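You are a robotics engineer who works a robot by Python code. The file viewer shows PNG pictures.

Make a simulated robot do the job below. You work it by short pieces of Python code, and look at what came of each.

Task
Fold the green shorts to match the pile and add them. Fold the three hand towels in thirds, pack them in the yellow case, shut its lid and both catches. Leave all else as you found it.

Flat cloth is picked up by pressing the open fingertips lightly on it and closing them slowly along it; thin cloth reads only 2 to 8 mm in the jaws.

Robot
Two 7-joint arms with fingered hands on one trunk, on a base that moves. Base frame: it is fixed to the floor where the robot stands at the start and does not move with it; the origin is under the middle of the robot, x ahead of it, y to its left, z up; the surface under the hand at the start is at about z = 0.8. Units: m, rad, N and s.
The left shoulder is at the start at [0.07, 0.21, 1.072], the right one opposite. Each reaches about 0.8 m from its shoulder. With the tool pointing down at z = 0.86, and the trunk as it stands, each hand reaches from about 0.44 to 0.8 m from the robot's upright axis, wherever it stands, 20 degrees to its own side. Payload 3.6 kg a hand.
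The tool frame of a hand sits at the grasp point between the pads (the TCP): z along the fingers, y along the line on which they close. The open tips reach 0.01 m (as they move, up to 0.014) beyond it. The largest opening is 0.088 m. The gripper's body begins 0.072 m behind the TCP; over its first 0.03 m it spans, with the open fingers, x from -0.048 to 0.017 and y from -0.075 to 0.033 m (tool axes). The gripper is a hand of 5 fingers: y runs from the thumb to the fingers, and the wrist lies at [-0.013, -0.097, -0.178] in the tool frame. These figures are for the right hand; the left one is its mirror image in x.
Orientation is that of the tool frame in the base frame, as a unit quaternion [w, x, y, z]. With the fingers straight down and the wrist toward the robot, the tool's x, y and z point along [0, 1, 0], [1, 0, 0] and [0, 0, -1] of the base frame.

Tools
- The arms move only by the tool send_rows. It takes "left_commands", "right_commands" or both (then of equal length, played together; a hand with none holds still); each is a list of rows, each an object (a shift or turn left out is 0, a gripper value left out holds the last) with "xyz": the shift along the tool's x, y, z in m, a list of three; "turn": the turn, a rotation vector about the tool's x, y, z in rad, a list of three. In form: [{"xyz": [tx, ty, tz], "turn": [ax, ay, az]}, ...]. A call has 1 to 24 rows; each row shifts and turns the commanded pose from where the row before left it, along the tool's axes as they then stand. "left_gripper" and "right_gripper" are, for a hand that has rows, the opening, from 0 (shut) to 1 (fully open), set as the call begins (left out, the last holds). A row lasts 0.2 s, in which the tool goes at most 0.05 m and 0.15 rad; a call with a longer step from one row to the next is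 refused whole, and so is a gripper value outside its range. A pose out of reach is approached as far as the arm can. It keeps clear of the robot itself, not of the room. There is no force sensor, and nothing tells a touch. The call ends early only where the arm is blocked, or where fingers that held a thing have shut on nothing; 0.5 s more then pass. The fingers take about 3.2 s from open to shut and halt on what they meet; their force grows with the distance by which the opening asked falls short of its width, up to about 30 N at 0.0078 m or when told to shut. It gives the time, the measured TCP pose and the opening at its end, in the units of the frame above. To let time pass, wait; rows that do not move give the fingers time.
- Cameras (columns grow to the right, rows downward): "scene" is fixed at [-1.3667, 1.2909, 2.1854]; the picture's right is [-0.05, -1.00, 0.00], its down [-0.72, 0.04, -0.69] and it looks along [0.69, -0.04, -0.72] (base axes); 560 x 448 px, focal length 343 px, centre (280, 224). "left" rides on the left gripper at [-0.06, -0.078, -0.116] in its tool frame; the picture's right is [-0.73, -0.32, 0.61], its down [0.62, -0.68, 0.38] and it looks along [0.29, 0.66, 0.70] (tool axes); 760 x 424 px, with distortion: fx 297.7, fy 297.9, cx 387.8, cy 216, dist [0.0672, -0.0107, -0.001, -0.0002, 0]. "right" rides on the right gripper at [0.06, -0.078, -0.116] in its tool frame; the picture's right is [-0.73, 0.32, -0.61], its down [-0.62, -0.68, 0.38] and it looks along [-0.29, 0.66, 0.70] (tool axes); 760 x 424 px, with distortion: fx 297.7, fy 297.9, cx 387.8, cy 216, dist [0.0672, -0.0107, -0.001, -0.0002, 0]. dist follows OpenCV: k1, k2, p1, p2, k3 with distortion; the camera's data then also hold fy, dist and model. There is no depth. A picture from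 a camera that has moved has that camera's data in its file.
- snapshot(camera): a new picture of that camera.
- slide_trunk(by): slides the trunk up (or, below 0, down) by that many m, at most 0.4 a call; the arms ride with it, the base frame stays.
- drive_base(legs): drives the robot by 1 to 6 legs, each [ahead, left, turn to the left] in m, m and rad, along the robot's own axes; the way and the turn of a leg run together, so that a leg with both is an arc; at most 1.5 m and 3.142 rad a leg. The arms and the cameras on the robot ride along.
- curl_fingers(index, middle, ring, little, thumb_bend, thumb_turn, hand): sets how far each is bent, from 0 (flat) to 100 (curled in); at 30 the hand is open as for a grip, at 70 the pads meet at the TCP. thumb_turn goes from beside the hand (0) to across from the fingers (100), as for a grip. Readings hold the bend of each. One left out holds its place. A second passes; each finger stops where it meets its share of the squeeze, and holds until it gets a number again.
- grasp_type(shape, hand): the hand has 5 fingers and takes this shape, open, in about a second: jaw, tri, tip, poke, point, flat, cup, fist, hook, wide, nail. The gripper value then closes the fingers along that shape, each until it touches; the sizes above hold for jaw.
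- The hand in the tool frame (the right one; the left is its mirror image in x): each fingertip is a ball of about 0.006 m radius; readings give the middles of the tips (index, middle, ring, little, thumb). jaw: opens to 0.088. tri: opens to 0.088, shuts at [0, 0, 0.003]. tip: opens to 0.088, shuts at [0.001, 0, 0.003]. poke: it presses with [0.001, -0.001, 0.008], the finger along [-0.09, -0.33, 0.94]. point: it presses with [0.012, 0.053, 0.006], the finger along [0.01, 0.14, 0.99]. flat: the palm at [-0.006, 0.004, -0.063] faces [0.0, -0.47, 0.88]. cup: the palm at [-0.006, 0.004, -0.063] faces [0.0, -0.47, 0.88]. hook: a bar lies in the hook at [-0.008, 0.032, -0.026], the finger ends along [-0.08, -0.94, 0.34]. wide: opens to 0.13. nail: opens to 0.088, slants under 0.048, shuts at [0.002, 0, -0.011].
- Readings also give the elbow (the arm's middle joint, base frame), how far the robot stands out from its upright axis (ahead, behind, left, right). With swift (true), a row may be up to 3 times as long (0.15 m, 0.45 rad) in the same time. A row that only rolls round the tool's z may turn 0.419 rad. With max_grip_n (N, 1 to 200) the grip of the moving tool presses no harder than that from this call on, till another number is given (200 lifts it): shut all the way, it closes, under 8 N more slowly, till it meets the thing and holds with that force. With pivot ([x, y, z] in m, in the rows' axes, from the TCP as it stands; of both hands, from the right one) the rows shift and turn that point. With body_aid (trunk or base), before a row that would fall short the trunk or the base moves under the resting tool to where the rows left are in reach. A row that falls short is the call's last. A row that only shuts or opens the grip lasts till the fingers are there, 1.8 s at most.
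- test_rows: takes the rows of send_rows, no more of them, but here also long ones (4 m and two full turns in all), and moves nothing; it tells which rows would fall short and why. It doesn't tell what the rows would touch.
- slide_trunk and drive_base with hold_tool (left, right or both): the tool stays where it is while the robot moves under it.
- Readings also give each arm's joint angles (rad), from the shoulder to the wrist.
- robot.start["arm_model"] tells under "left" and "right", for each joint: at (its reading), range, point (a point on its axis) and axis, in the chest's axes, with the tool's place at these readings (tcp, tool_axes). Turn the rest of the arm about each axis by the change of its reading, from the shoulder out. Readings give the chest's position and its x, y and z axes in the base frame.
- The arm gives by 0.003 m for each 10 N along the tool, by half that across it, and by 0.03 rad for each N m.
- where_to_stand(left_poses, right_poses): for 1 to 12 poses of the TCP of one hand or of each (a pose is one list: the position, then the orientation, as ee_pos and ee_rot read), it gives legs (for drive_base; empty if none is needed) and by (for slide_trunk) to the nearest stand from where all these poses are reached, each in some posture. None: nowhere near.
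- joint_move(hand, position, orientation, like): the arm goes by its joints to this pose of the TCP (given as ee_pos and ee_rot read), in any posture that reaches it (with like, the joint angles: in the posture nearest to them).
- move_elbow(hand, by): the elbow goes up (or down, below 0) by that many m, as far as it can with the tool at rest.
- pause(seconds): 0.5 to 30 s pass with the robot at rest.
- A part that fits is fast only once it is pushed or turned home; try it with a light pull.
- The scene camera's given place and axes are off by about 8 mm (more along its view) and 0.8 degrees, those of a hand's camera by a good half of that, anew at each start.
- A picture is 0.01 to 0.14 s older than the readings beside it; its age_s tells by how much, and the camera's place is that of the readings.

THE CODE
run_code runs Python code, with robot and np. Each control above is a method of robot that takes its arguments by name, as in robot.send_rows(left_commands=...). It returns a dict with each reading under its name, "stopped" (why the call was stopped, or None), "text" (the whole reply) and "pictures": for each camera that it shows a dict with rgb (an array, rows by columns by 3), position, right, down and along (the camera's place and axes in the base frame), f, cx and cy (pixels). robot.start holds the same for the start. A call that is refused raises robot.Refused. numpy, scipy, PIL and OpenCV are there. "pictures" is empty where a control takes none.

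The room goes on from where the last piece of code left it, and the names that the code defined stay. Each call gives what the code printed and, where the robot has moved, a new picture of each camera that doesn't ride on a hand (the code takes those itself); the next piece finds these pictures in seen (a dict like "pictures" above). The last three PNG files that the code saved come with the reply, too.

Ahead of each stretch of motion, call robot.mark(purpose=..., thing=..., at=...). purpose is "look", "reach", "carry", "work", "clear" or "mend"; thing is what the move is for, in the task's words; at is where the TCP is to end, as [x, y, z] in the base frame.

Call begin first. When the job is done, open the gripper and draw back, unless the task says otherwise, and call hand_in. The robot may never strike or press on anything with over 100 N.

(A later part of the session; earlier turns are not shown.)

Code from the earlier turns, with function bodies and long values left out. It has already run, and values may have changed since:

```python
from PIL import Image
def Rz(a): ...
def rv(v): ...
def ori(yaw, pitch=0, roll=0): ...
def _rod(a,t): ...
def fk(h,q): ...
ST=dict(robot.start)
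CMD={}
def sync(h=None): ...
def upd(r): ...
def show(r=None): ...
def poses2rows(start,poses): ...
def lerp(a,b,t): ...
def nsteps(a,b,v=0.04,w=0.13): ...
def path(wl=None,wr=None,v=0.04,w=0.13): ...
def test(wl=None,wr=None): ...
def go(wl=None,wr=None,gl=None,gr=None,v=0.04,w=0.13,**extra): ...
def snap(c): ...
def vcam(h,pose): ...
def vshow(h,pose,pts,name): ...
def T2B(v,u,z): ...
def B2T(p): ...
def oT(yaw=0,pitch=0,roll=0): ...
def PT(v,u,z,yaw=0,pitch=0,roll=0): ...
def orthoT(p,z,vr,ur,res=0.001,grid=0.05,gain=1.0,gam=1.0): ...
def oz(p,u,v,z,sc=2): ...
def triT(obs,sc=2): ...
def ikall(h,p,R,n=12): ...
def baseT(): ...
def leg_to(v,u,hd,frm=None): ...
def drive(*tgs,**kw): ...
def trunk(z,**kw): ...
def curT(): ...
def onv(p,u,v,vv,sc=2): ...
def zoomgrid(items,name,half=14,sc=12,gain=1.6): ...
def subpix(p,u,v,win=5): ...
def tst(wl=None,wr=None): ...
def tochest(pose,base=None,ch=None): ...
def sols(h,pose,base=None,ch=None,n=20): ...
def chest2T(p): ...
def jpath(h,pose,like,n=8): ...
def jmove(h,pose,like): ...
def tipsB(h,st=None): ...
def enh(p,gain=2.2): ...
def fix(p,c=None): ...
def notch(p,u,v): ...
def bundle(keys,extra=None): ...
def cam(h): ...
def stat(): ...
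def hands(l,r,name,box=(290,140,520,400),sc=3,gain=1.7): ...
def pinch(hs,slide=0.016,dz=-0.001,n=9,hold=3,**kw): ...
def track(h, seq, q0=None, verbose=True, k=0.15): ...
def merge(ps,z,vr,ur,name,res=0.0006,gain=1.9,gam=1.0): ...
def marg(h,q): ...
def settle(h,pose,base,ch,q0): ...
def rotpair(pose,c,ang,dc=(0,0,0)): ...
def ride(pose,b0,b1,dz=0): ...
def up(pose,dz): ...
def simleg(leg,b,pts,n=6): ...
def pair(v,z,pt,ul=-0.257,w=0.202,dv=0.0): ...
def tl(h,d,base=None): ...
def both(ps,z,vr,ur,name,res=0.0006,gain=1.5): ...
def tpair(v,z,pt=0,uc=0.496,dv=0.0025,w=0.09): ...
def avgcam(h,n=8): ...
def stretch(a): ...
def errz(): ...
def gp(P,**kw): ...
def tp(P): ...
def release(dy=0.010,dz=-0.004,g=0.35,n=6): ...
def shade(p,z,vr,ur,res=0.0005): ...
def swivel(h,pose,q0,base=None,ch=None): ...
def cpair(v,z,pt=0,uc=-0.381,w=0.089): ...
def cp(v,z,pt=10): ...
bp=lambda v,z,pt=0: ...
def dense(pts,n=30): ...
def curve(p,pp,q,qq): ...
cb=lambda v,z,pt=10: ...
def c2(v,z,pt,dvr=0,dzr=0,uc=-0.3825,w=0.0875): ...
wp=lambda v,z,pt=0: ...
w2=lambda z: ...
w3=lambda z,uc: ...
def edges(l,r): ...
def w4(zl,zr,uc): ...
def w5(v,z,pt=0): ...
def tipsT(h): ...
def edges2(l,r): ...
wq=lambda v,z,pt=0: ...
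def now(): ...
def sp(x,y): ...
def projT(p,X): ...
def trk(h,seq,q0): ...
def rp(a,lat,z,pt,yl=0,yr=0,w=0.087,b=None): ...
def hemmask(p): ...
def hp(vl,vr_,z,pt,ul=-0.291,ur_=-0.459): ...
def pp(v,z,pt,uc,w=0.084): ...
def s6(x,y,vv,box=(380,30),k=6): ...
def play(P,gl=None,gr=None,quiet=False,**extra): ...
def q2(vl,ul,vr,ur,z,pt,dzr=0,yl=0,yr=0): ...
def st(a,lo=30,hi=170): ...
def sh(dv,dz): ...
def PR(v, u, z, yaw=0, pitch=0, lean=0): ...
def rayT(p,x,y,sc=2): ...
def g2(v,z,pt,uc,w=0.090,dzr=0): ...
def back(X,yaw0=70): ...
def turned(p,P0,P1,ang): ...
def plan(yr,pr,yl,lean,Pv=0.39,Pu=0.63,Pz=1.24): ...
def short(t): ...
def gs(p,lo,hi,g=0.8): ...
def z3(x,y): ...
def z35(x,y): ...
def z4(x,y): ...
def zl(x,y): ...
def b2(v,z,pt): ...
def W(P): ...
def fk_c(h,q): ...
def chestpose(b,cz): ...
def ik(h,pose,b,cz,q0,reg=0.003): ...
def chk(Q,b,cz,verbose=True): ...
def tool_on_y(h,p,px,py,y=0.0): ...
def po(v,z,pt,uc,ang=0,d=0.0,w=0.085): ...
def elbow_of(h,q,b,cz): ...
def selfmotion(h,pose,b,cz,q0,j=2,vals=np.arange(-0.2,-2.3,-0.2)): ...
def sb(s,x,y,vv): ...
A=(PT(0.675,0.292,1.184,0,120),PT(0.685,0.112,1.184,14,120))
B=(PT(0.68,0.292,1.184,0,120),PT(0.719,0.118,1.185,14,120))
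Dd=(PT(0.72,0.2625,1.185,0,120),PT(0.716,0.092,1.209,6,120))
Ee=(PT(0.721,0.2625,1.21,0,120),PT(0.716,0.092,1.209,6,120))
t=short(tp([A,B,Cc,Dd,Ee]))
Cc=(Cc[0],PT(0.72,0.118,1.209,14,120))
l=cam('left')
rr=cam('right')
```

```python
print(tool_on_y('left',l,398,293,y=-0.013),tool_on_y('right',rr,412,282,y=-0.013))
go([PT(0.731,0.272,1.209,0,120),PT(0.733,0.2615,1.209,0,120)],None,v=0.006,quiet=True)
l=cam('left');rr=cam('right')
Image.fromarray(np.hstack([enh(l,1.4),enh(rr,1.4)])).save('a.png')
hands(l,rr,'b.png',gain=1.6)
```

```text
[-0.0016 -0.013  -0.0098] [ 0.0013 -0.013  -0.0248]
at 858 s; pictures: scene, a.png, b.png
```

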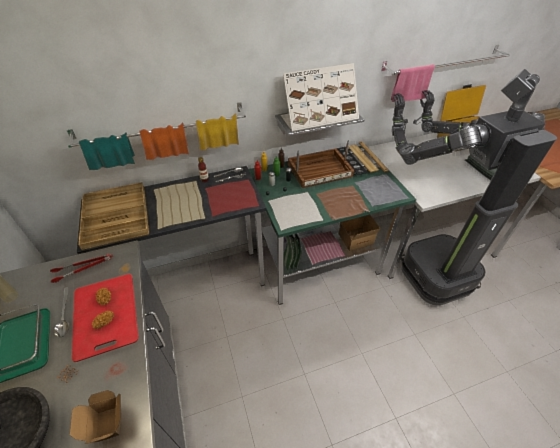

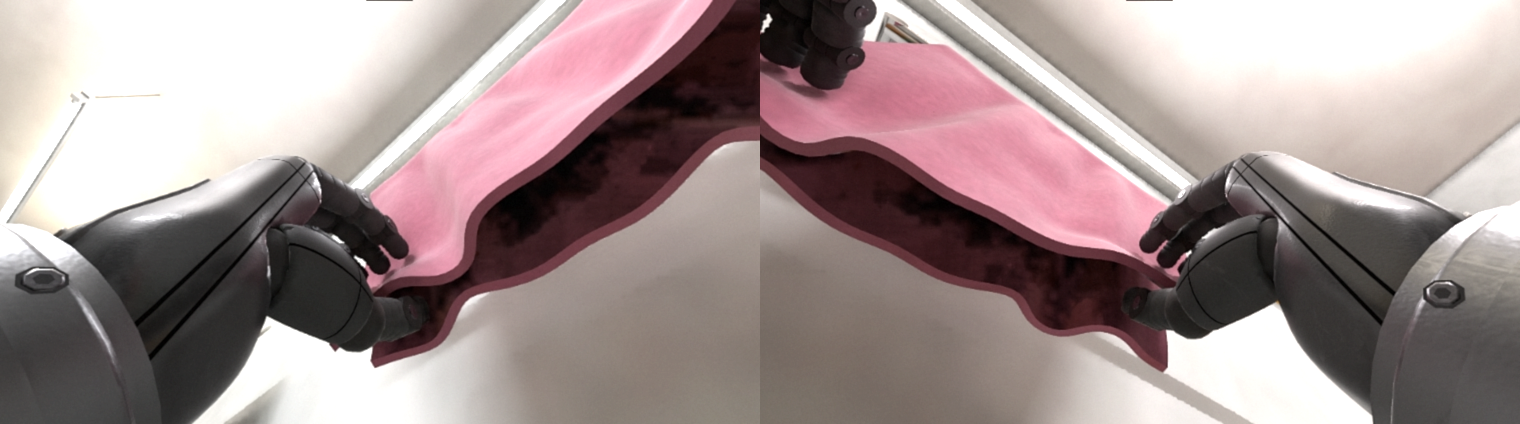

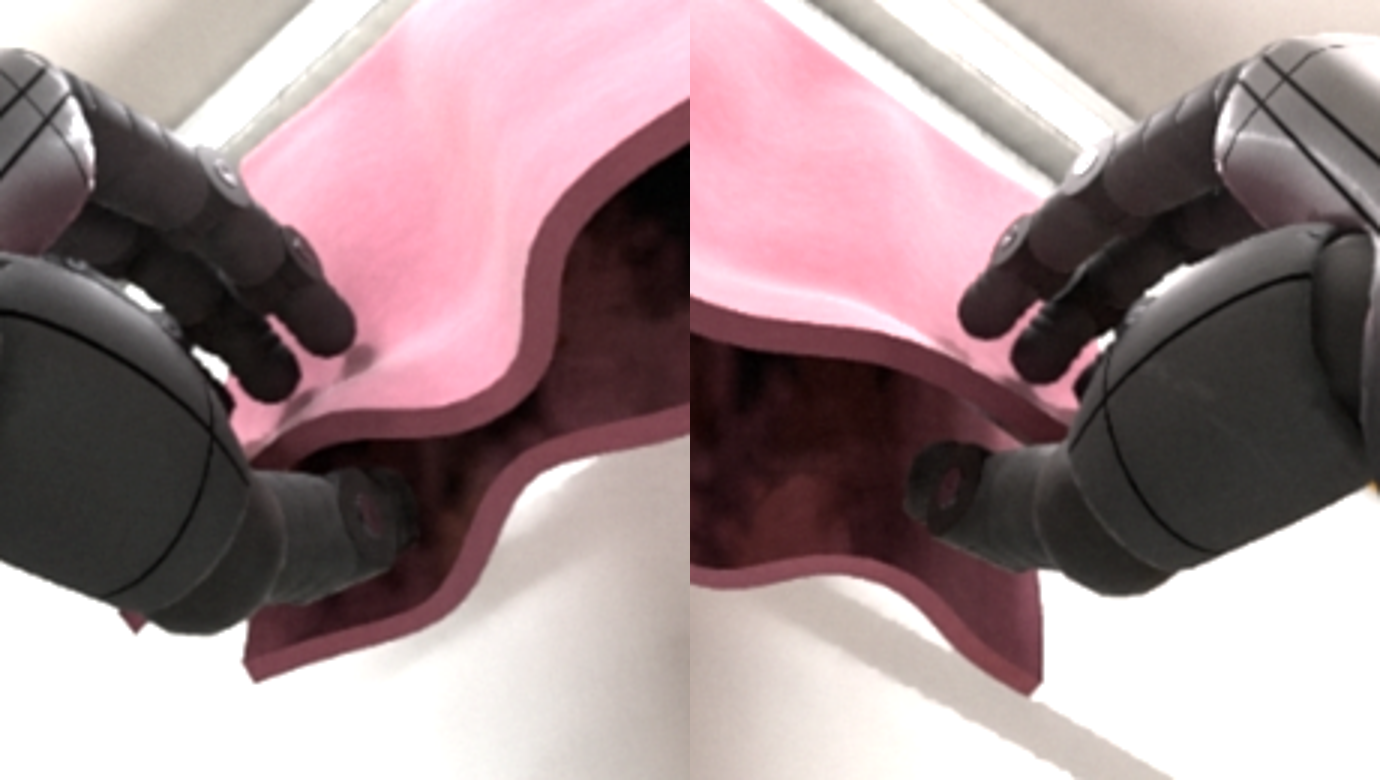

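```python
pinch(['left','right'],slide=0,dz=0,n=5,hold=2,max_grip_n=14)
stat()
l=cam('left');rr=cam('right')
Image.fromarray(np.hstack([enh(l,1.4),enh(rr,1.4)])).save('a.png')
hands(l,rr,'b.png',gain=1.5)
```

```text
left [0.7335 0.2616 1.2091] err [0.0005 0.0001 0.0001] rot [-0.001 -0.002 -0.001] op 0.0 tips [[-0.0053, 0.0067, 0.0046], [0.0062, 0.0039, 0.0061], [-0.002, -0.0051, 0.0037]]
right [0.7158 0.0917 1.2088] err [-0.0002 -0.0003 -0.0002] rot [-0.001  0.001  0.001] op 0.0 tips [[0.0067, 0.0012, 0.0045], [-0.0117, -0.0006, 0.0035], [0.0008, -0.0086, 0.0039]]
at 861 s; pictures: scene, a.png, b.png
```

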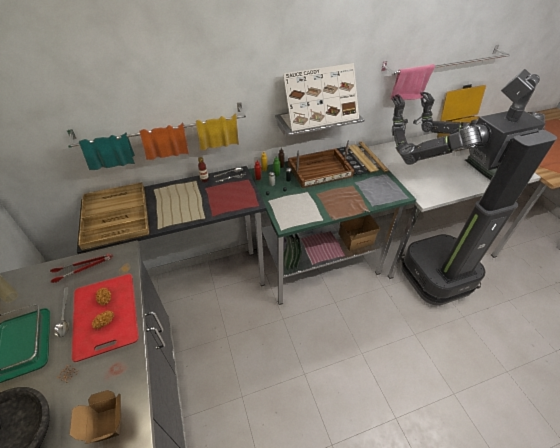

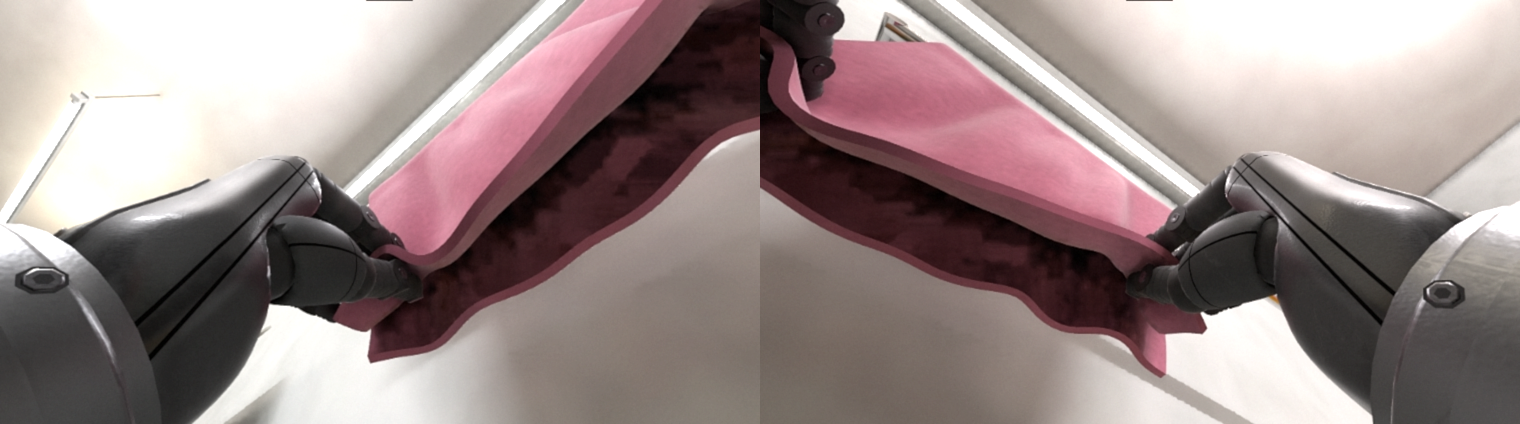

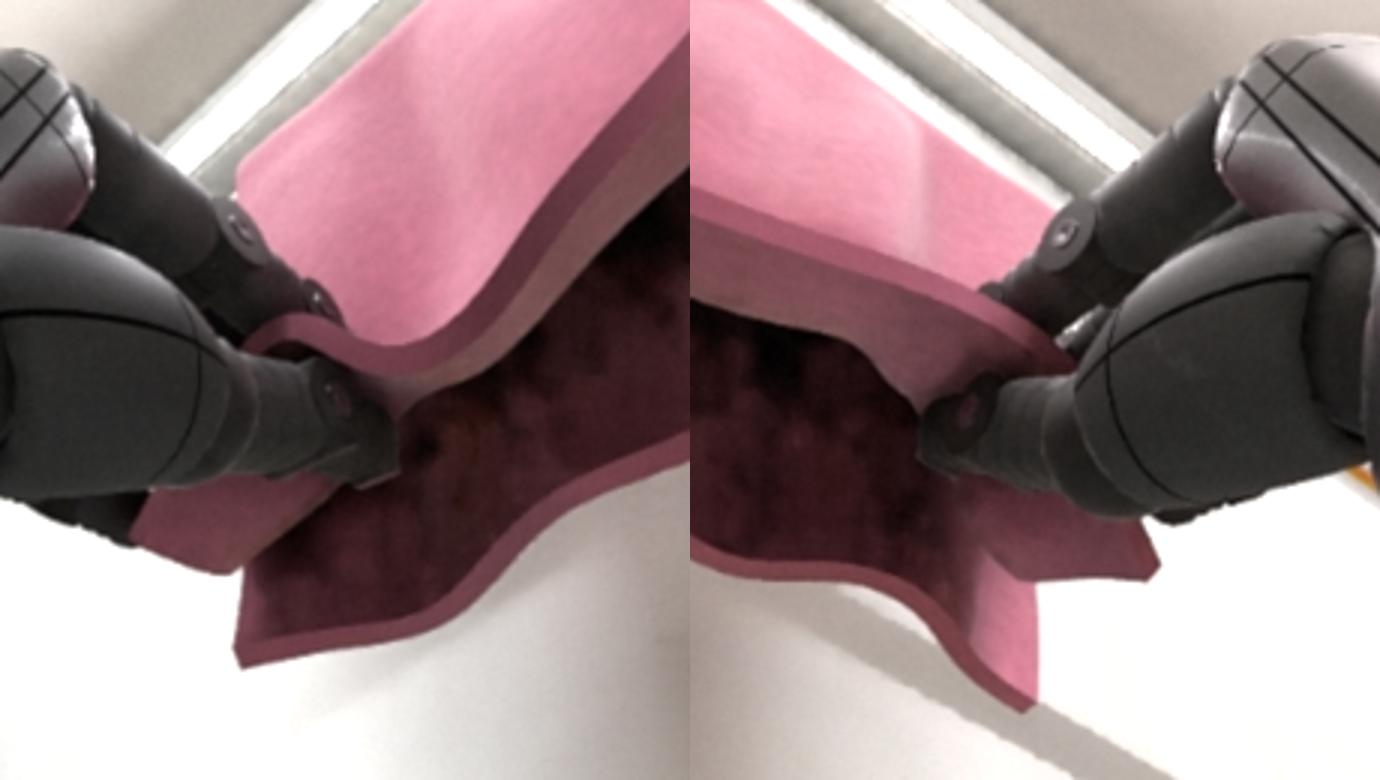

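```python
print(tool_on_y('left',l,392,247,y=0.001),tool_on_y('right',rr,400,243,y=-0.002))
uc=0.177
P=[pp(0.69,1.235,115,uc,0.086),pp(0.665,1.30,105,uc,0.087)]
t=short(tp(P));print(t)
robot.mark(purpose='carry',thing='pink hand towel, off the rail to the table',at=[float(x) for x in pp(0.61,1.16,46,0.01)[0][0]])
if t.startswith('every row'):
    r=gp(P,v=0.018)
    stat()
    l=cam('left');rr=cam('right')
    Image.fromarray(np.hstack([enh(l,1.3),enh(rr,1.3)])).save('a.png')
    okL=ST['left_fingertips'][0][1]-ST['left_fingertips'][4][1];okR=ST['right_fingertips'][0][1]-ST['right_fingertips'][4][1]
    print(okL,okR)
    if min(okL,okR)>0.005:
        drive((-0.14,0.0,0))
        stat()
        l=cam('left');rr=cam('right')
        Image.fromarray(np.hstack([enh(l,1.3),enh(rr,1.3)])).save('b.png')
        s=snap('scene');Image.fromarray(s['rgb']).crop((350,50,510,210)).resize((960,960),Image.BICUBIC).save('c.png')
```

```text
[-0.0137  0.001  -0.021 ] [ 0.0145 -0.002  -0.0263]
every row is in reach
left [0.6657 0.2644 1.3002] err [0.0007 0.0004 0.0002] rot [-0.001  0.003 -0.001] op 0.0 tips [[-0.0053, 0.0067, 0.0046], [0.0062, 0.0039, 0.0061], [-0.002, -0.0051, 0.0037]]
right [0.6649 0.0894 1.3001] err [-0.0001 -0.0006  0.0001] rot [-0.006 -0.004 -0.002] op 0.0 tips [[0.0067, 0.0012, 0.0045], [-0.0117, -0.0006, 0.0035], [0.001, -0.0075, 0.0033]]
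0.011800000000000001 0.0087
legs [[-0.231  0.001  0.002]] now [-0.1402  0.0013  0.2563] None
left [0.4324 0.2667 1.3003] err [0. 0. 0.] rot [0. 0. 0.] op 0.0 tips [[-0.0053, 0.0067, 0.0046], [0.0062, 0.0039, 0.0061], [-0.002, -0.0051, 0.0037]]
right [0.432  0.0925 1.3004] err [0. 0. 0.] rot [0. 0. 0.] op 0.0 tips [[0.0067, 0.0012, 0.0045], [-0.0117, -0.0006, 0.0035], [0.001, -0.0075, 0.0033]]
at 868 s; pictures: scene, a.png, b.png, c.png
```

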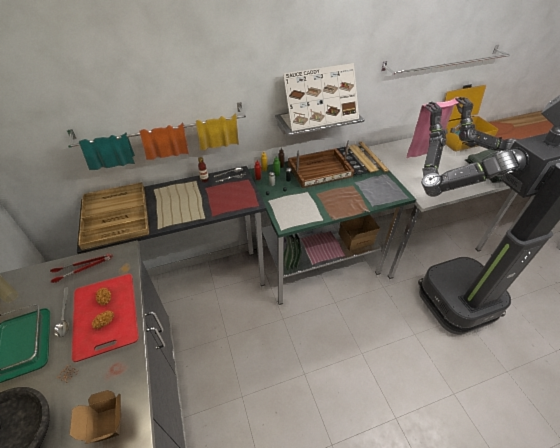

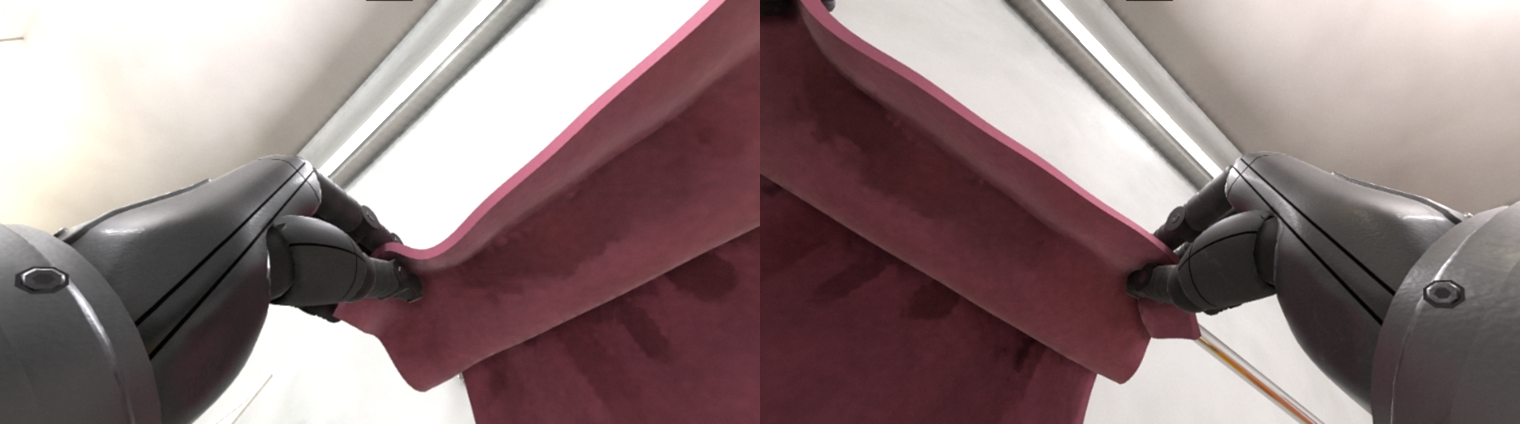

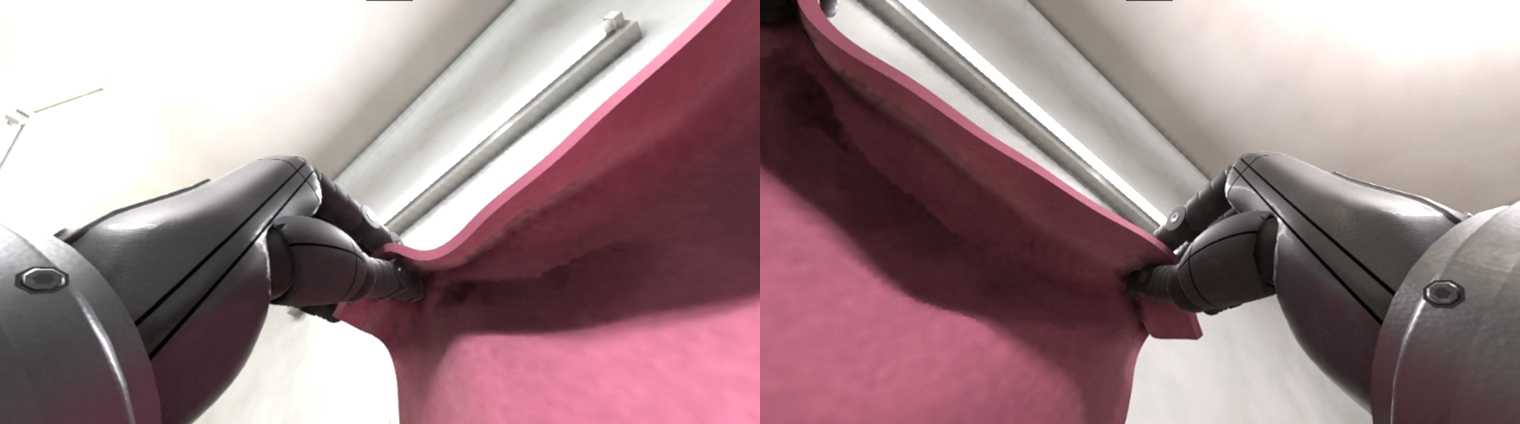

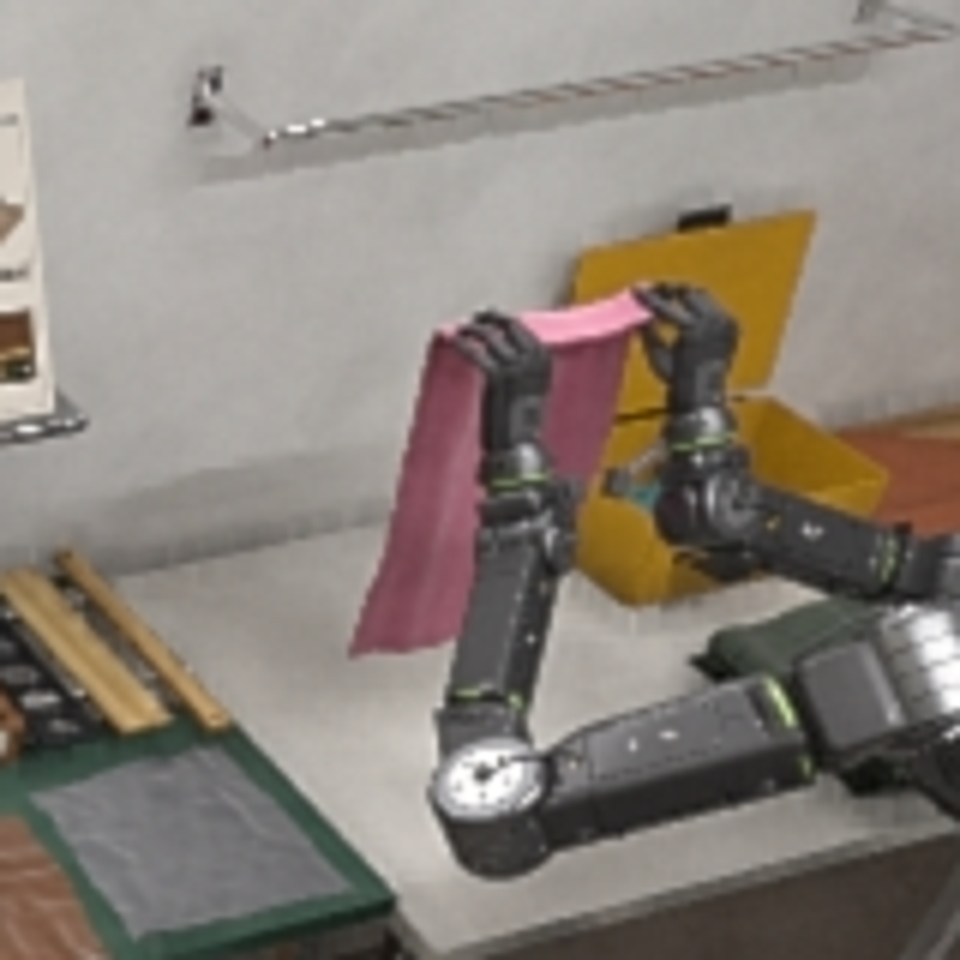

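```python
dd=0.0025;uc=0.0;ww=0.087
L0=[po(0.50,1.285,92,0.125,0,dd,ww),po(0.59,1.235,64,0.04,0,dd,ww),po(0.635,1.198,50,uc,0,dd,ww)]
L1=[po(0.598,1.160,46,uc,0,dd,ww),po(0.48,1.042,29,uc,0,dd,ww),po(0.362,0.93,14,uc,0,dd,ww)]
FOLD=[po(0.40,0.924,10,uc,5,dd,ww),po(0.46,0.895,2,uc,40,dd,ww),po(0.498,0.853,-8,uc,70,dd,ww),po(0.511,0.824,-15,uc,90,dd,ww)]
t=short(tp(L0));print(t)
if t.startswith('every row'):
    gp(L0,v=[0.022,0.022,0.018],w=0.11)
    stat();print(np.round(ST['left_joint angles'],2),np.round(ST['right_joint angles'],2))
    def tfine(Q,v=0.03):
        Pq=path([q[0] for q in Q],[q[1] for q in Q],v,0.3);n=len(Pq['left']);idx=np.unique(np.round(np.linspace(0,n-1,min(n,24))).astype(int))
        return short(tst([Pq['left'][i] for i in idx],[Pq['right'][i] for i in idx]))
    print(tfine(L1+FOLD))
```

```text
every row is in reach
left [0.6357 0.0866 1.2001] err [ 0.0007 -0.0004 -0.0004] rot [ 0.    -0.    -0.002] op 0.0 tips [[-0.0053, 0.0067, 0.0046], [0.0051, 0.0036, 0.0059], [-0.002, -0.0051, 0.0037]]
right [ 0.636  -0.0864  1.1947] err [ 0.001   0.0006 -0.0008] rot [-0.001 -0.001 -0.002] op 0.0 tips [[0.0082, 0.0026, 0.0046], [-0.01, -0.001, 0.0027], [0.001, -0.0075, 0.0033]]
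[ 1.23  0.3  -0.96  1.28 -0.1  -0.87  1.05] [ 1.16  0.26 -0.85  1.28 -0.14 -0.86  0.97]
every row is in reach
at 878 s; pictures: scene
```

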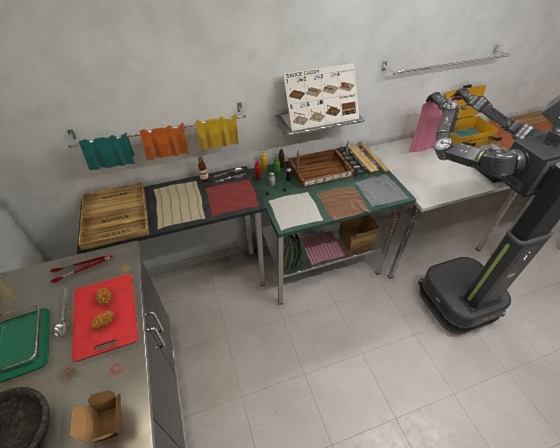

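```python
robot.mark(purpose='work',thing='pink hand towel, lay out and fold the first third',at=[float(x) for x in FOLD[-1][0][0]])
upd(robot.move_elbow(hand='left',by=0.10));upd(robot.move_elbow(hand='right',by=0.11))
print(np.round(ST['left_joint angles'],2),np.round(ST['right_joint angles'],2))
t=tfine(L1+FOLD);print(t)
if t.startswith('every row'):
    gp(L1,v=[0.014,0.025,0.025],w=0.11)
    stat()
    l=cam('left');rr=cam('right')
    Image.fromarray(np.hstack([enh(l,1.2),enh(rr,1.2)])).save('a.png')
    both([l,rr],0.805,(0.32,0.72),(-0.185,0.185),'b.png',res=0.0006,gain=1.2)
    print(tfine(FOLD))
```

```text
[ 1.62  0.4  -1.65  1.28  0.09 -0.87  1.58] [ 1.62  0.41 -1.67  1.28  0.07 -0.88  1.61]
every row is in reach
left [0.3617 0.088  0.9326] err [-0.0003  0.001   0.0001] rot [0.001 0.001 0.001] op 0.0 tips [[-0.0053, 0.0067, 0.0046], [0.0051, 0.0036, 0.0059], [-0.002, -0.0051, 0.0037]]
right [ 0.362  -0.0866  0.9269] err [ 0.      0.0004 -0.0006] rot [-0.002  0.004  0.001] op 0.0 tips [[0.0082, 0.0026, 0.0046], [-0.01, -0.001, 0.0027], [0.001, -0.0075, 0.0033]]
every row is in reach
at 886 s; pictures: scene, a.png, b.png
```

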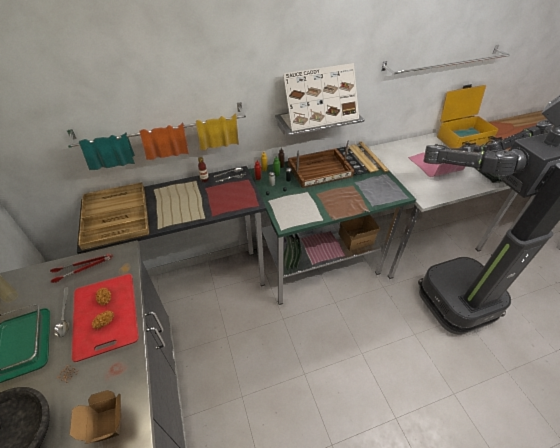

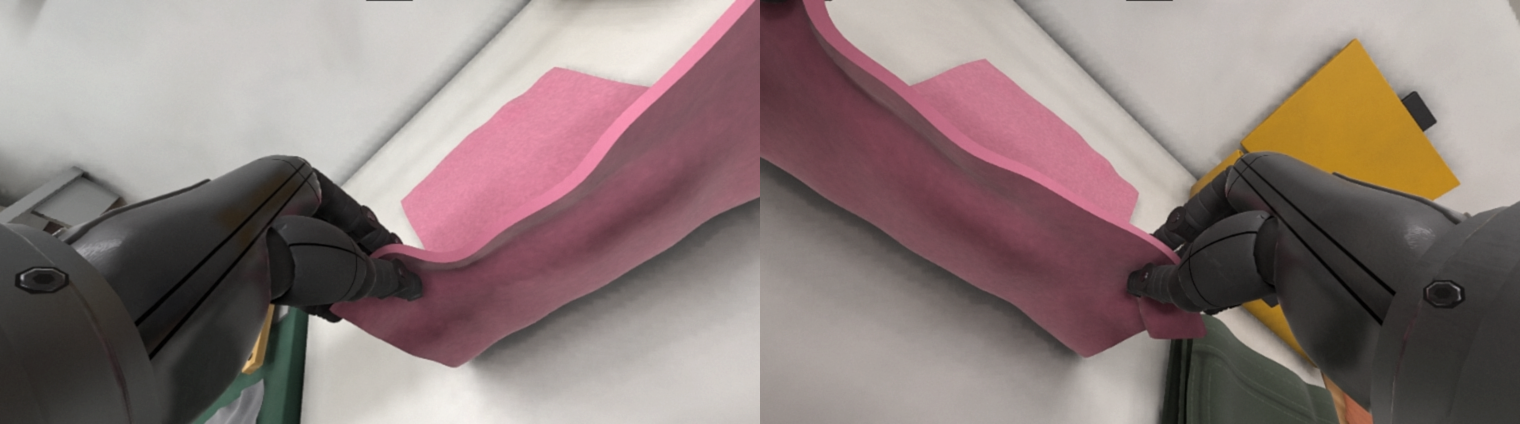

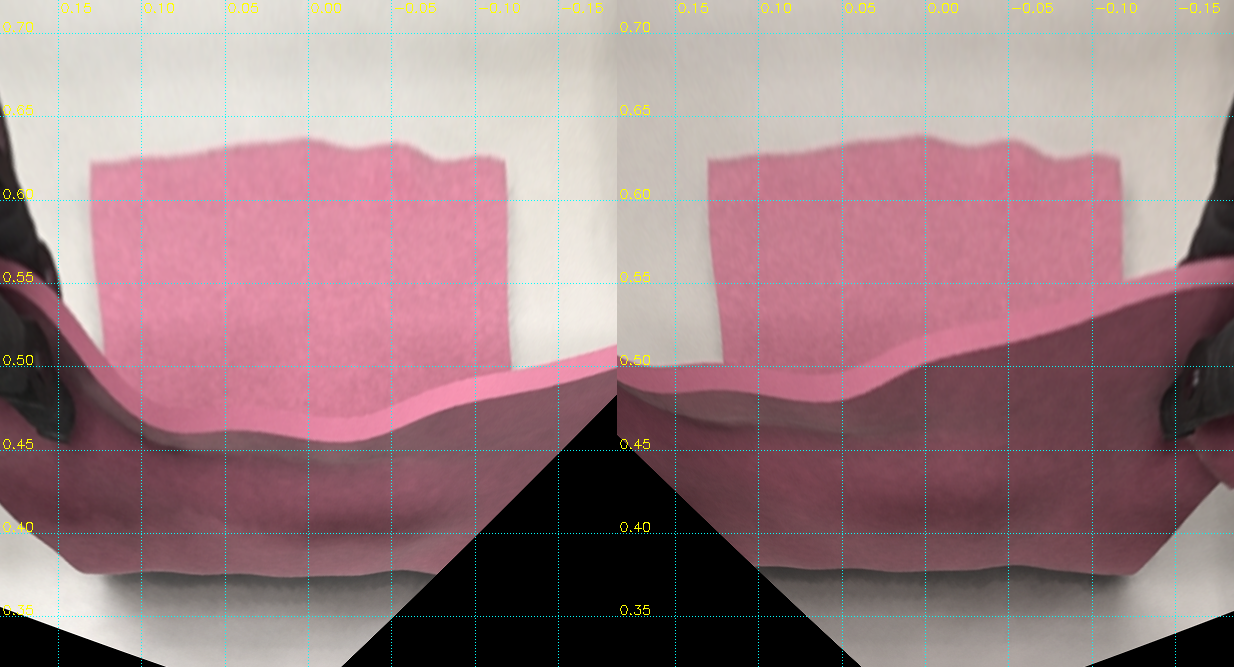

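```python
FOLD=[po(0.395,0.924,10,uc,5,dd,ww),po(0.448,0.895,2,uc,40,dd,ww),po(0.482,0.853,-8,uc,70,dd,ww),po(0.492,0.824,-15,uc,90,dd,ww)]
R1=[po(0.499,0.825,-15,uc,90,dd,ww)]
R2=[po(0.495,0.86,-9,uc,90,dd,ww),pp(0.40,0.93,4,uc)]
t=tfine(FOLD+R1+R2);print(t)
if t.startswith('every row'):
    gp(FOLD,v=[0.017,0.017,0.015,0.011])
    robot.mark(purpose='clear',thing='pink hand towel, let go of its hem',at=[float(x) for x in R2[-1][0][0]])
    gp(R1,v=0.001,gl=0.45,gr=0.45)
    l0=cam('left');r0=cam('right')
    Image.fromarray(np.hstack([enh(l0,1.2),enh(r0,1.2)])).save('a.png')
    stat()
```

```text
every row is in reach
left [0.5005 0.0875 0.8244] err [-0.001   0.0005 -0.0006] rot [0.006 0.001 0.003] op 0.04 tips [[-0.0049, 0.0247, 0.0026], [0.0095, 0.0255, 0.0029], [-0.0001, -0.0259, 0.002]]
right [ 0.4974 -0.0861  0.8237] err [ 0.0009  0.0009 -0.0013] rot [ 0.002 -0.002 -0.003] op 0.0394 tips [[0.0048, 0.0251, 0.0024], [-0.0097, 0.0258, 0.0036], [-0.0001, -0.027, 0.0031]]
at 893 s; pictures: scene, a.png
```

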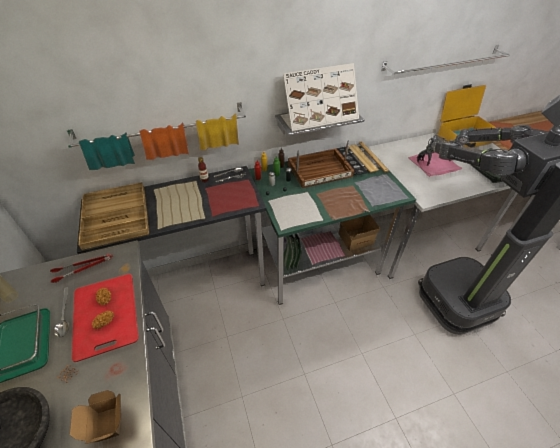

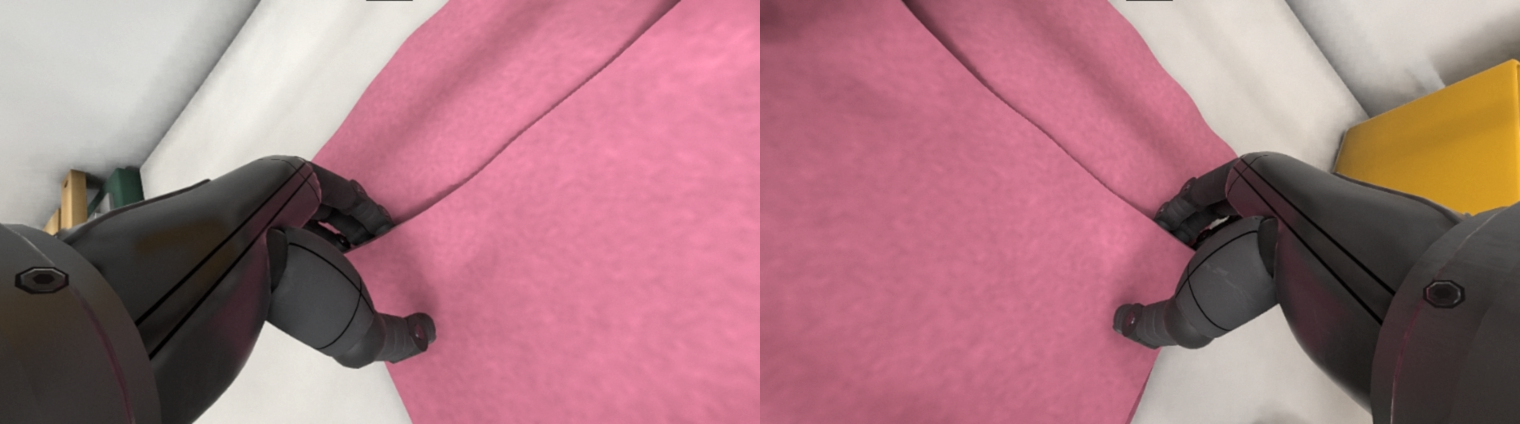

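```python
R2=[po(0.515,0.845,-8,uc,90,dd,ww),po(0.49,0.885,-3,uc,90,0,ww),pp(0.40,0.93,4,uc)]
t=tfine(R2);print(t)
if t.startswith('every row'):
    gp(R2,v=[0.01,0.02,0.03])
    stat();print(np.round(ST['left_joint angles'],2),np.round(ST['right_joint angles'],2))
    l=avgcam('left',2);rr=avgcam('right',2)
    Image.fromarray(np.hstack([enh(l,1.2),enh(rr,1.2)])).save('a.png')
    both([l,rr],0.809,(0.32,0.70),(-0.185,0.185),'b.png',res=0.0006,gain=1.2)
```

```text
every row is in reach
left [0.3994 0.0848 0.9301] err [-0.0006  0.0008  0.0001] rot [-0.003  0.003  0.001] op 0.04 tips [[-0.0049, 0.0247, 0.0026], [0.0095, 0.0255, 0.0029], [-0.0001, -0.0259, 0.002]]
right [ 0.4009 -0.0839  0.9295] err [ 0.0009  0.0001 -0.0005] rot [-0.002  0.002 -0.   ] op 0.0394 tips [[0.0048, 0.0251, 0.0024], [-0.0097, 0.0258, 0.0036], [-0.0001, -0.027, 0.0031]]
[ 1.41  0.6  -1.83  1.89  0.57 -1.21  1.59] [ 1.42  0.6  -1.84  1.88  0.58 -1.2   1.6 ]
at 896 s; pictures: scene, a.png, b.png
```

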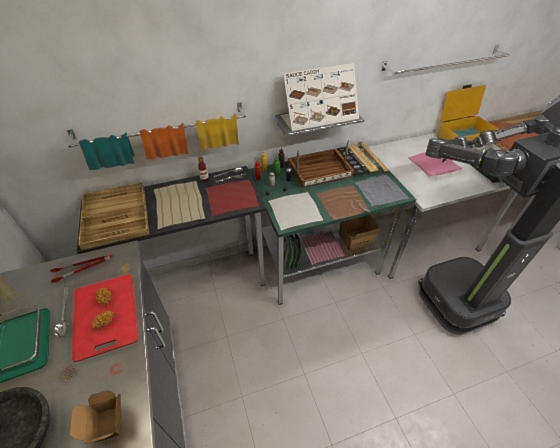

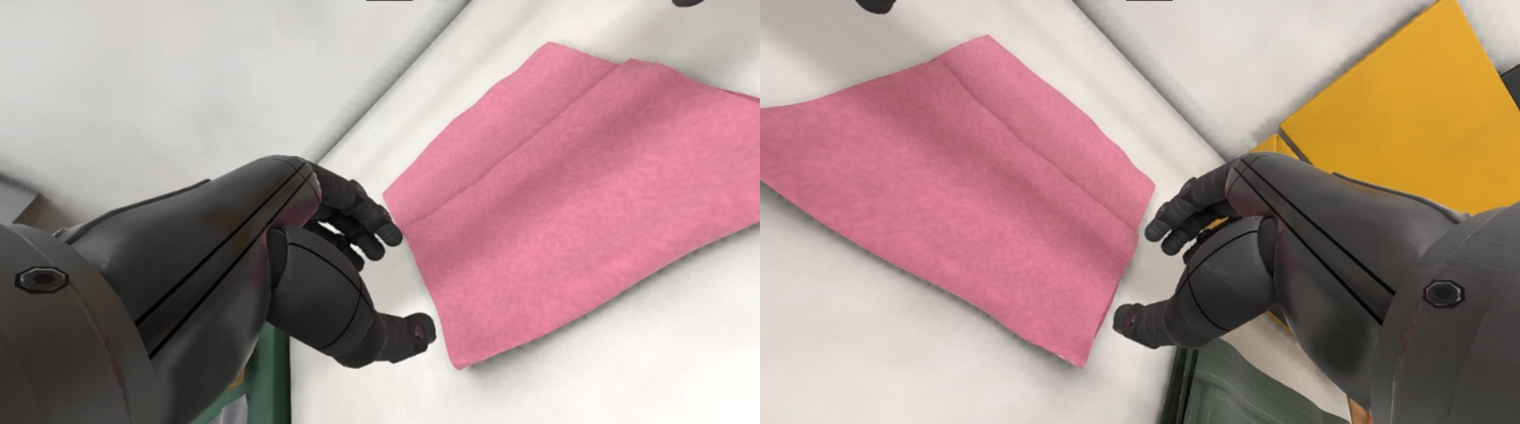

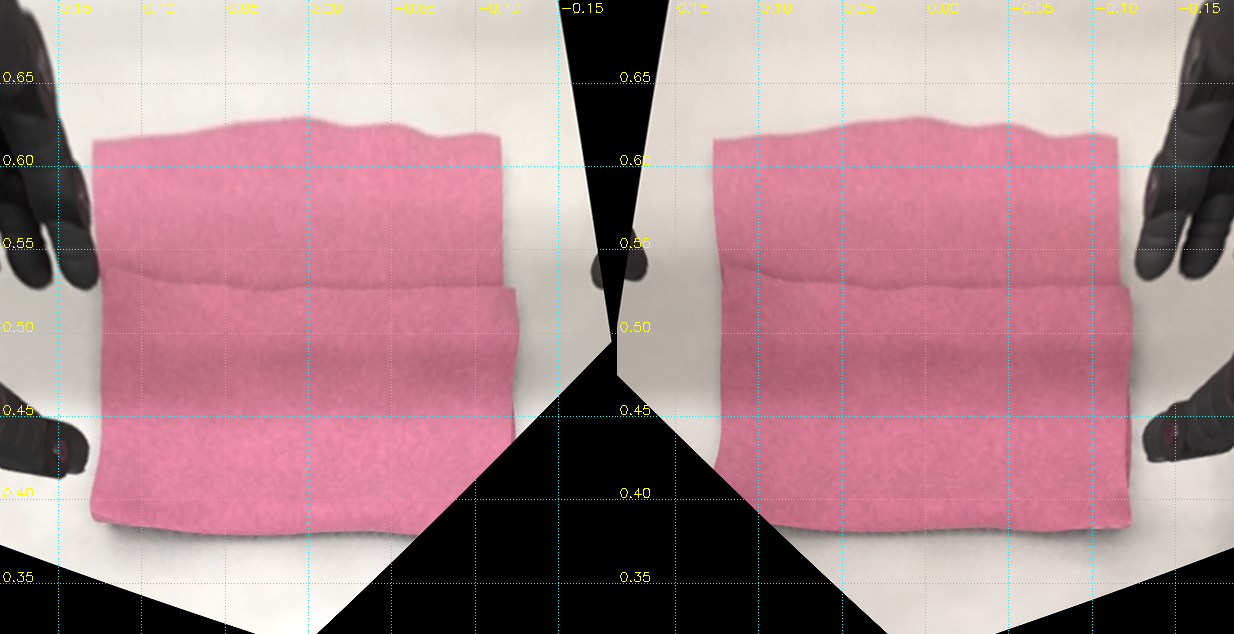

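```python
robot.mark(purpose='reach',thing='pink hand towel, its fold',at=[float(x) for x in pp(0.394,0.8135,4,0.0)[0][0]])
P=[pp(0.394,0.835,4,0.0),pp(0.394,0.8135,4,0.0)]
t=tfine(P);print(t)
if t.startswith('every row'):
    gp(P,v=[0.03,0.007])
    stat()
    l=cam('left');rr=cam('right')
    hands(l,rr,'a.png',gain=1.2)
```

```text
every row is in reach
left [0.3925 0.0851 0.8142] err [-0.0015  0.0011  0.0007] rot [-0.003  0.003  0.001] op 0.0403 tips [[-0.0055, 0.0258, 0.0025], [0.0095, 0.0255, 0.0029], [-0.0001, -0.0259, 0.002]]
right [ 0.3941 -0.0831  0.8137] err [0.0001 0.0009 0.0002] rot [-0.002  0.002 -0.   ] op 0.0397 tips [[0.0048, 0.0251, 0.0024], [-0.01, 0.0261, 0.0033], [-0.0001, -0.027, 0.0031]]
at 898 s; pictures: scene, a.png
```

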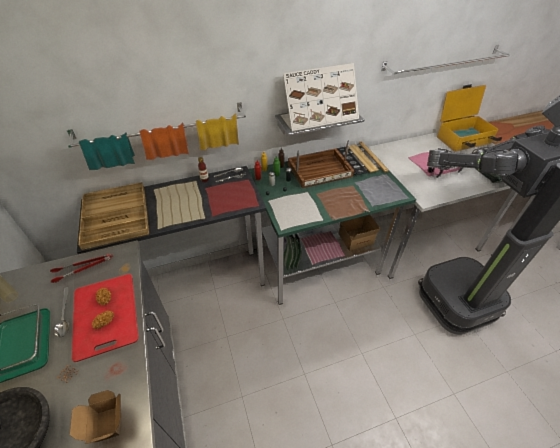

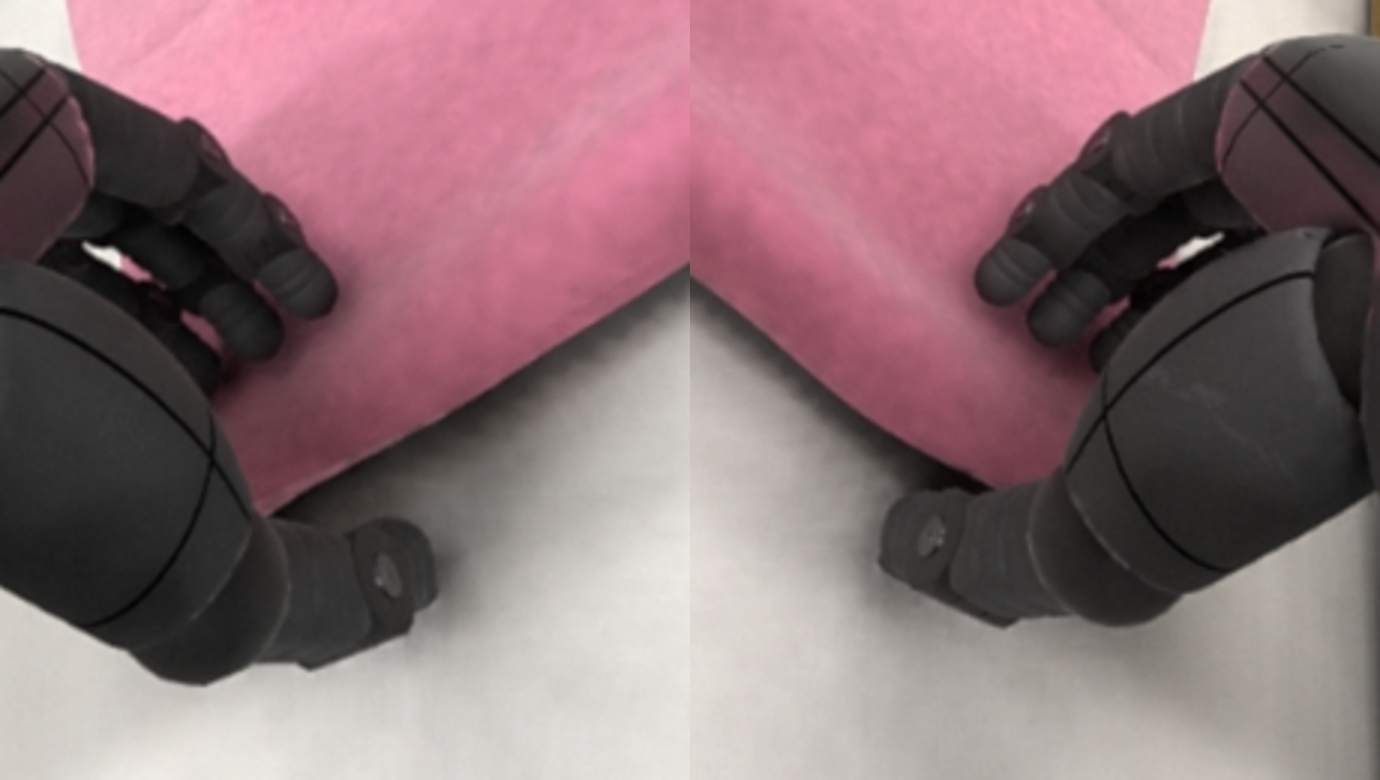

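```python
robot.mark(purpose='work',thing='pink hand towel, pinch its first fold',at=[float(x) for x in CMD['left'][0]])
pinch(['left','right'],slide=0,dz=0.0006,n=10,hold=3,max_grip_n=14)
stat()
l=cam('left');rr=cam('right')
hands(l,rr,'a.png',gain=1.3)
both([l,rr],0.808,(0.33,0.67),(-0.165,0.165),'b.png',res=0.0005,gain=1.2)
```

```text
left [0.3923 0.0842 0.8166] err [-0.0017  0.0002  0.0025] rot [-0.001  0.003  0.001] op 0.0 tips [[-0.0051, 0.0015, 0.0033], [0.0104, 0.0017, 0.0044], [0.0, -0.0124, 0.0032]]
right [ 0.394  -0.0825  0.8154] err [-0.      0.0015  0.0013] rot [-0.002  0.005 -0.002] op 0.0 tips [[0.0023, 0.0056, 0.0037], [-0.0089, 0.0058, 0.0047], [-0.0011, -0.0088, 0.0038]]
at 903 s; pictures: scene, a.png, b.png
```

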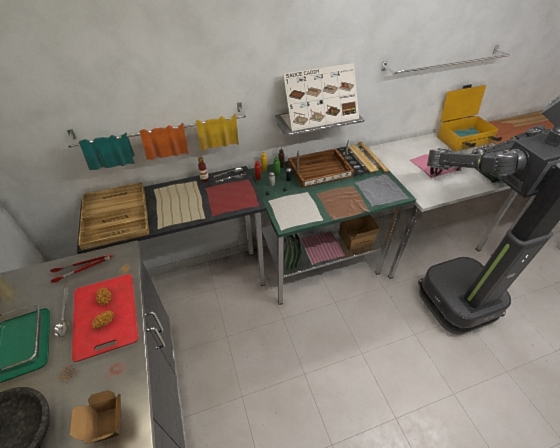

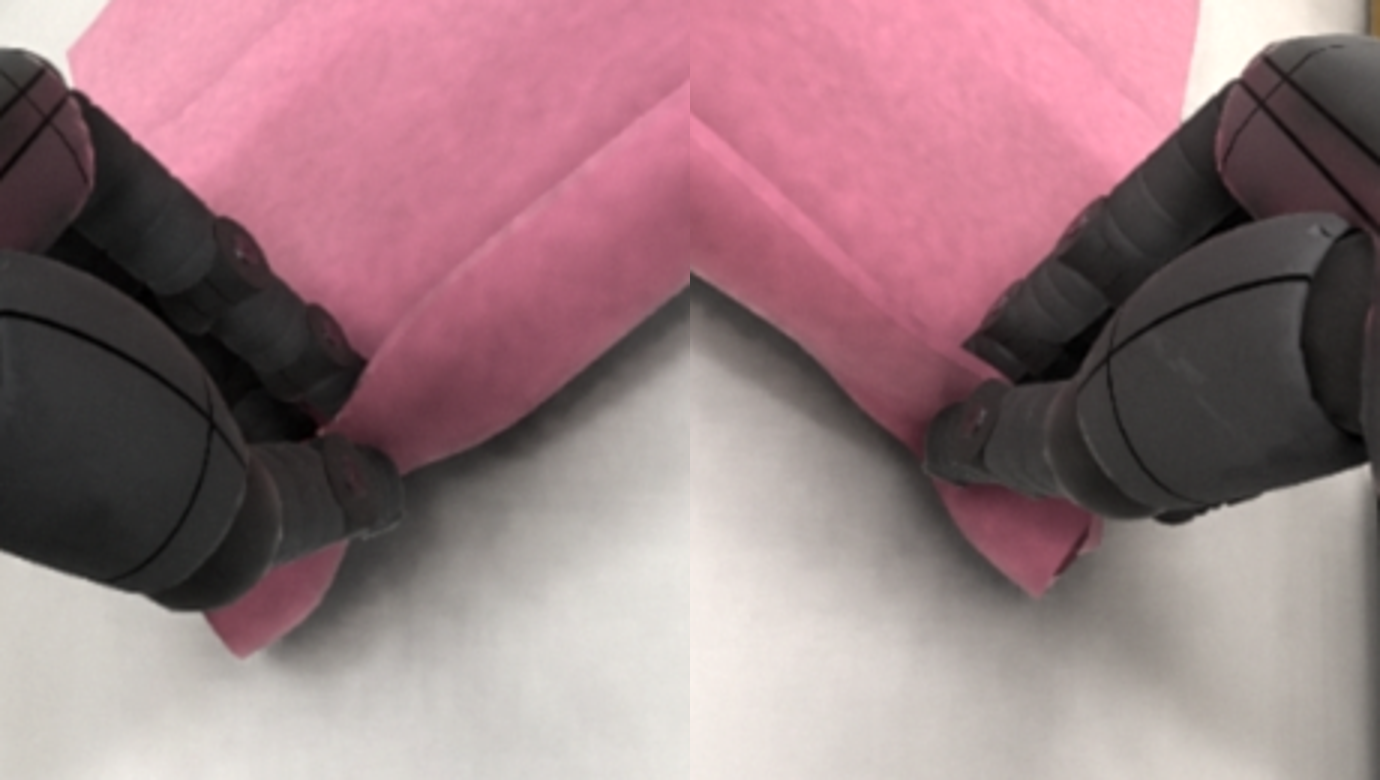

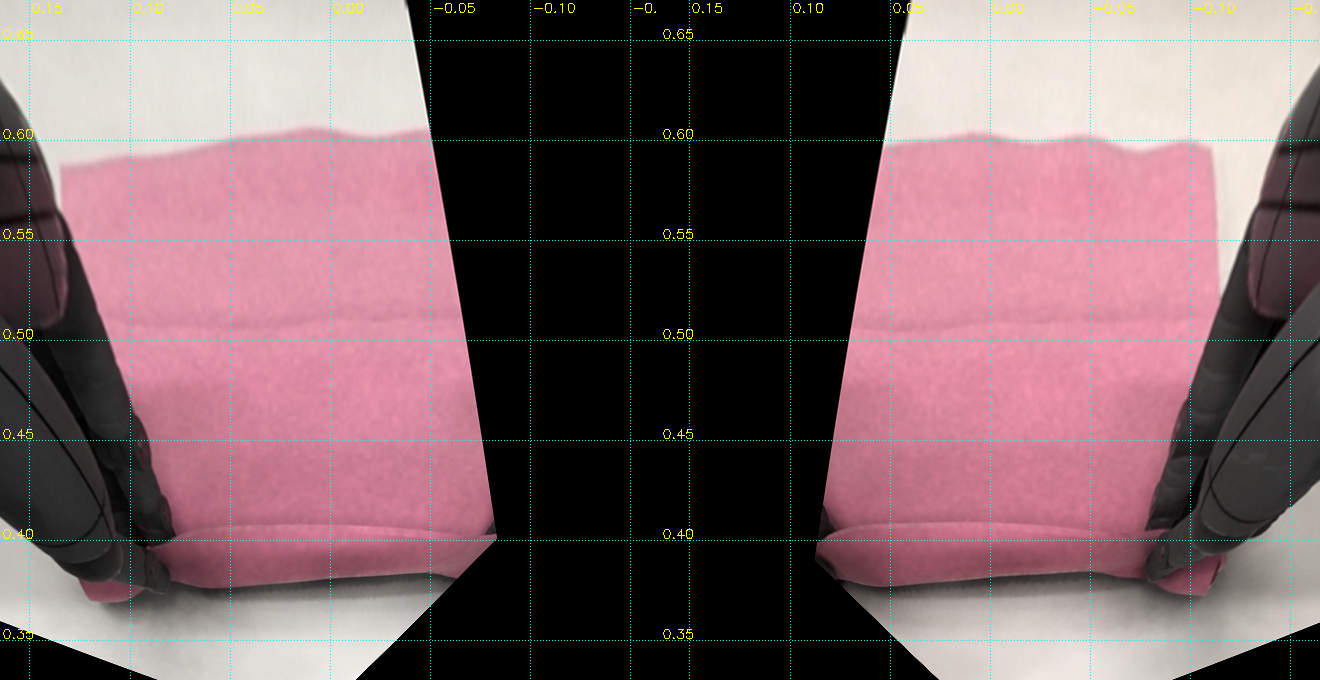

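```python
P=[pp(0.415,0.88,6,0.0),pp(0.46,1.0,10,-0.012),pp(0.475,1.12,12,-0.04)]
t=tfine(P);print(t)
robot.mark(purpose='carry',thing='pink hand towel to the yellow case',at=[float(x) for x in P[-1][0][0]])
if t.startswith('every row'):
    gp(P,v=[0.018,0.028,0.026])
    stat()
    l=cam('left');rr=cam('right')
    Image.fromarray(np.hstack([enh(l,1.3),enh(rr,1.3)])).save('a.png')
    s=snap('scene');Image.fromarray(s['rgb']).crop((400,90,520,190)).resize((1080,900),Image.BICUBIC).save('b.png')
```

```text
every row is in reach
left [0.4741 0.044  1.1206] err [-0.0009  0.      0.0006] rot [ 0.     0.003 -0.   ] op 0.0 tips [[-0.0059, 0.0025, 0.0039], [0.0108, -0.001, 0.0035], [0.0004, -0.0118, 0.0028]]
right [ 0.4751 -0.124   1.1195] err [ 0.0001  0.     -0.0005] rot [0.003 0.003 0.003] op 0.0 tips [[0.0006, 0.0057, 0.0037], [-0.0089, 0.0058, 0.0047], [-0.001, -0.0081, 0.0036]]
at 908 s; pictures: scene, a.png, b.png
```

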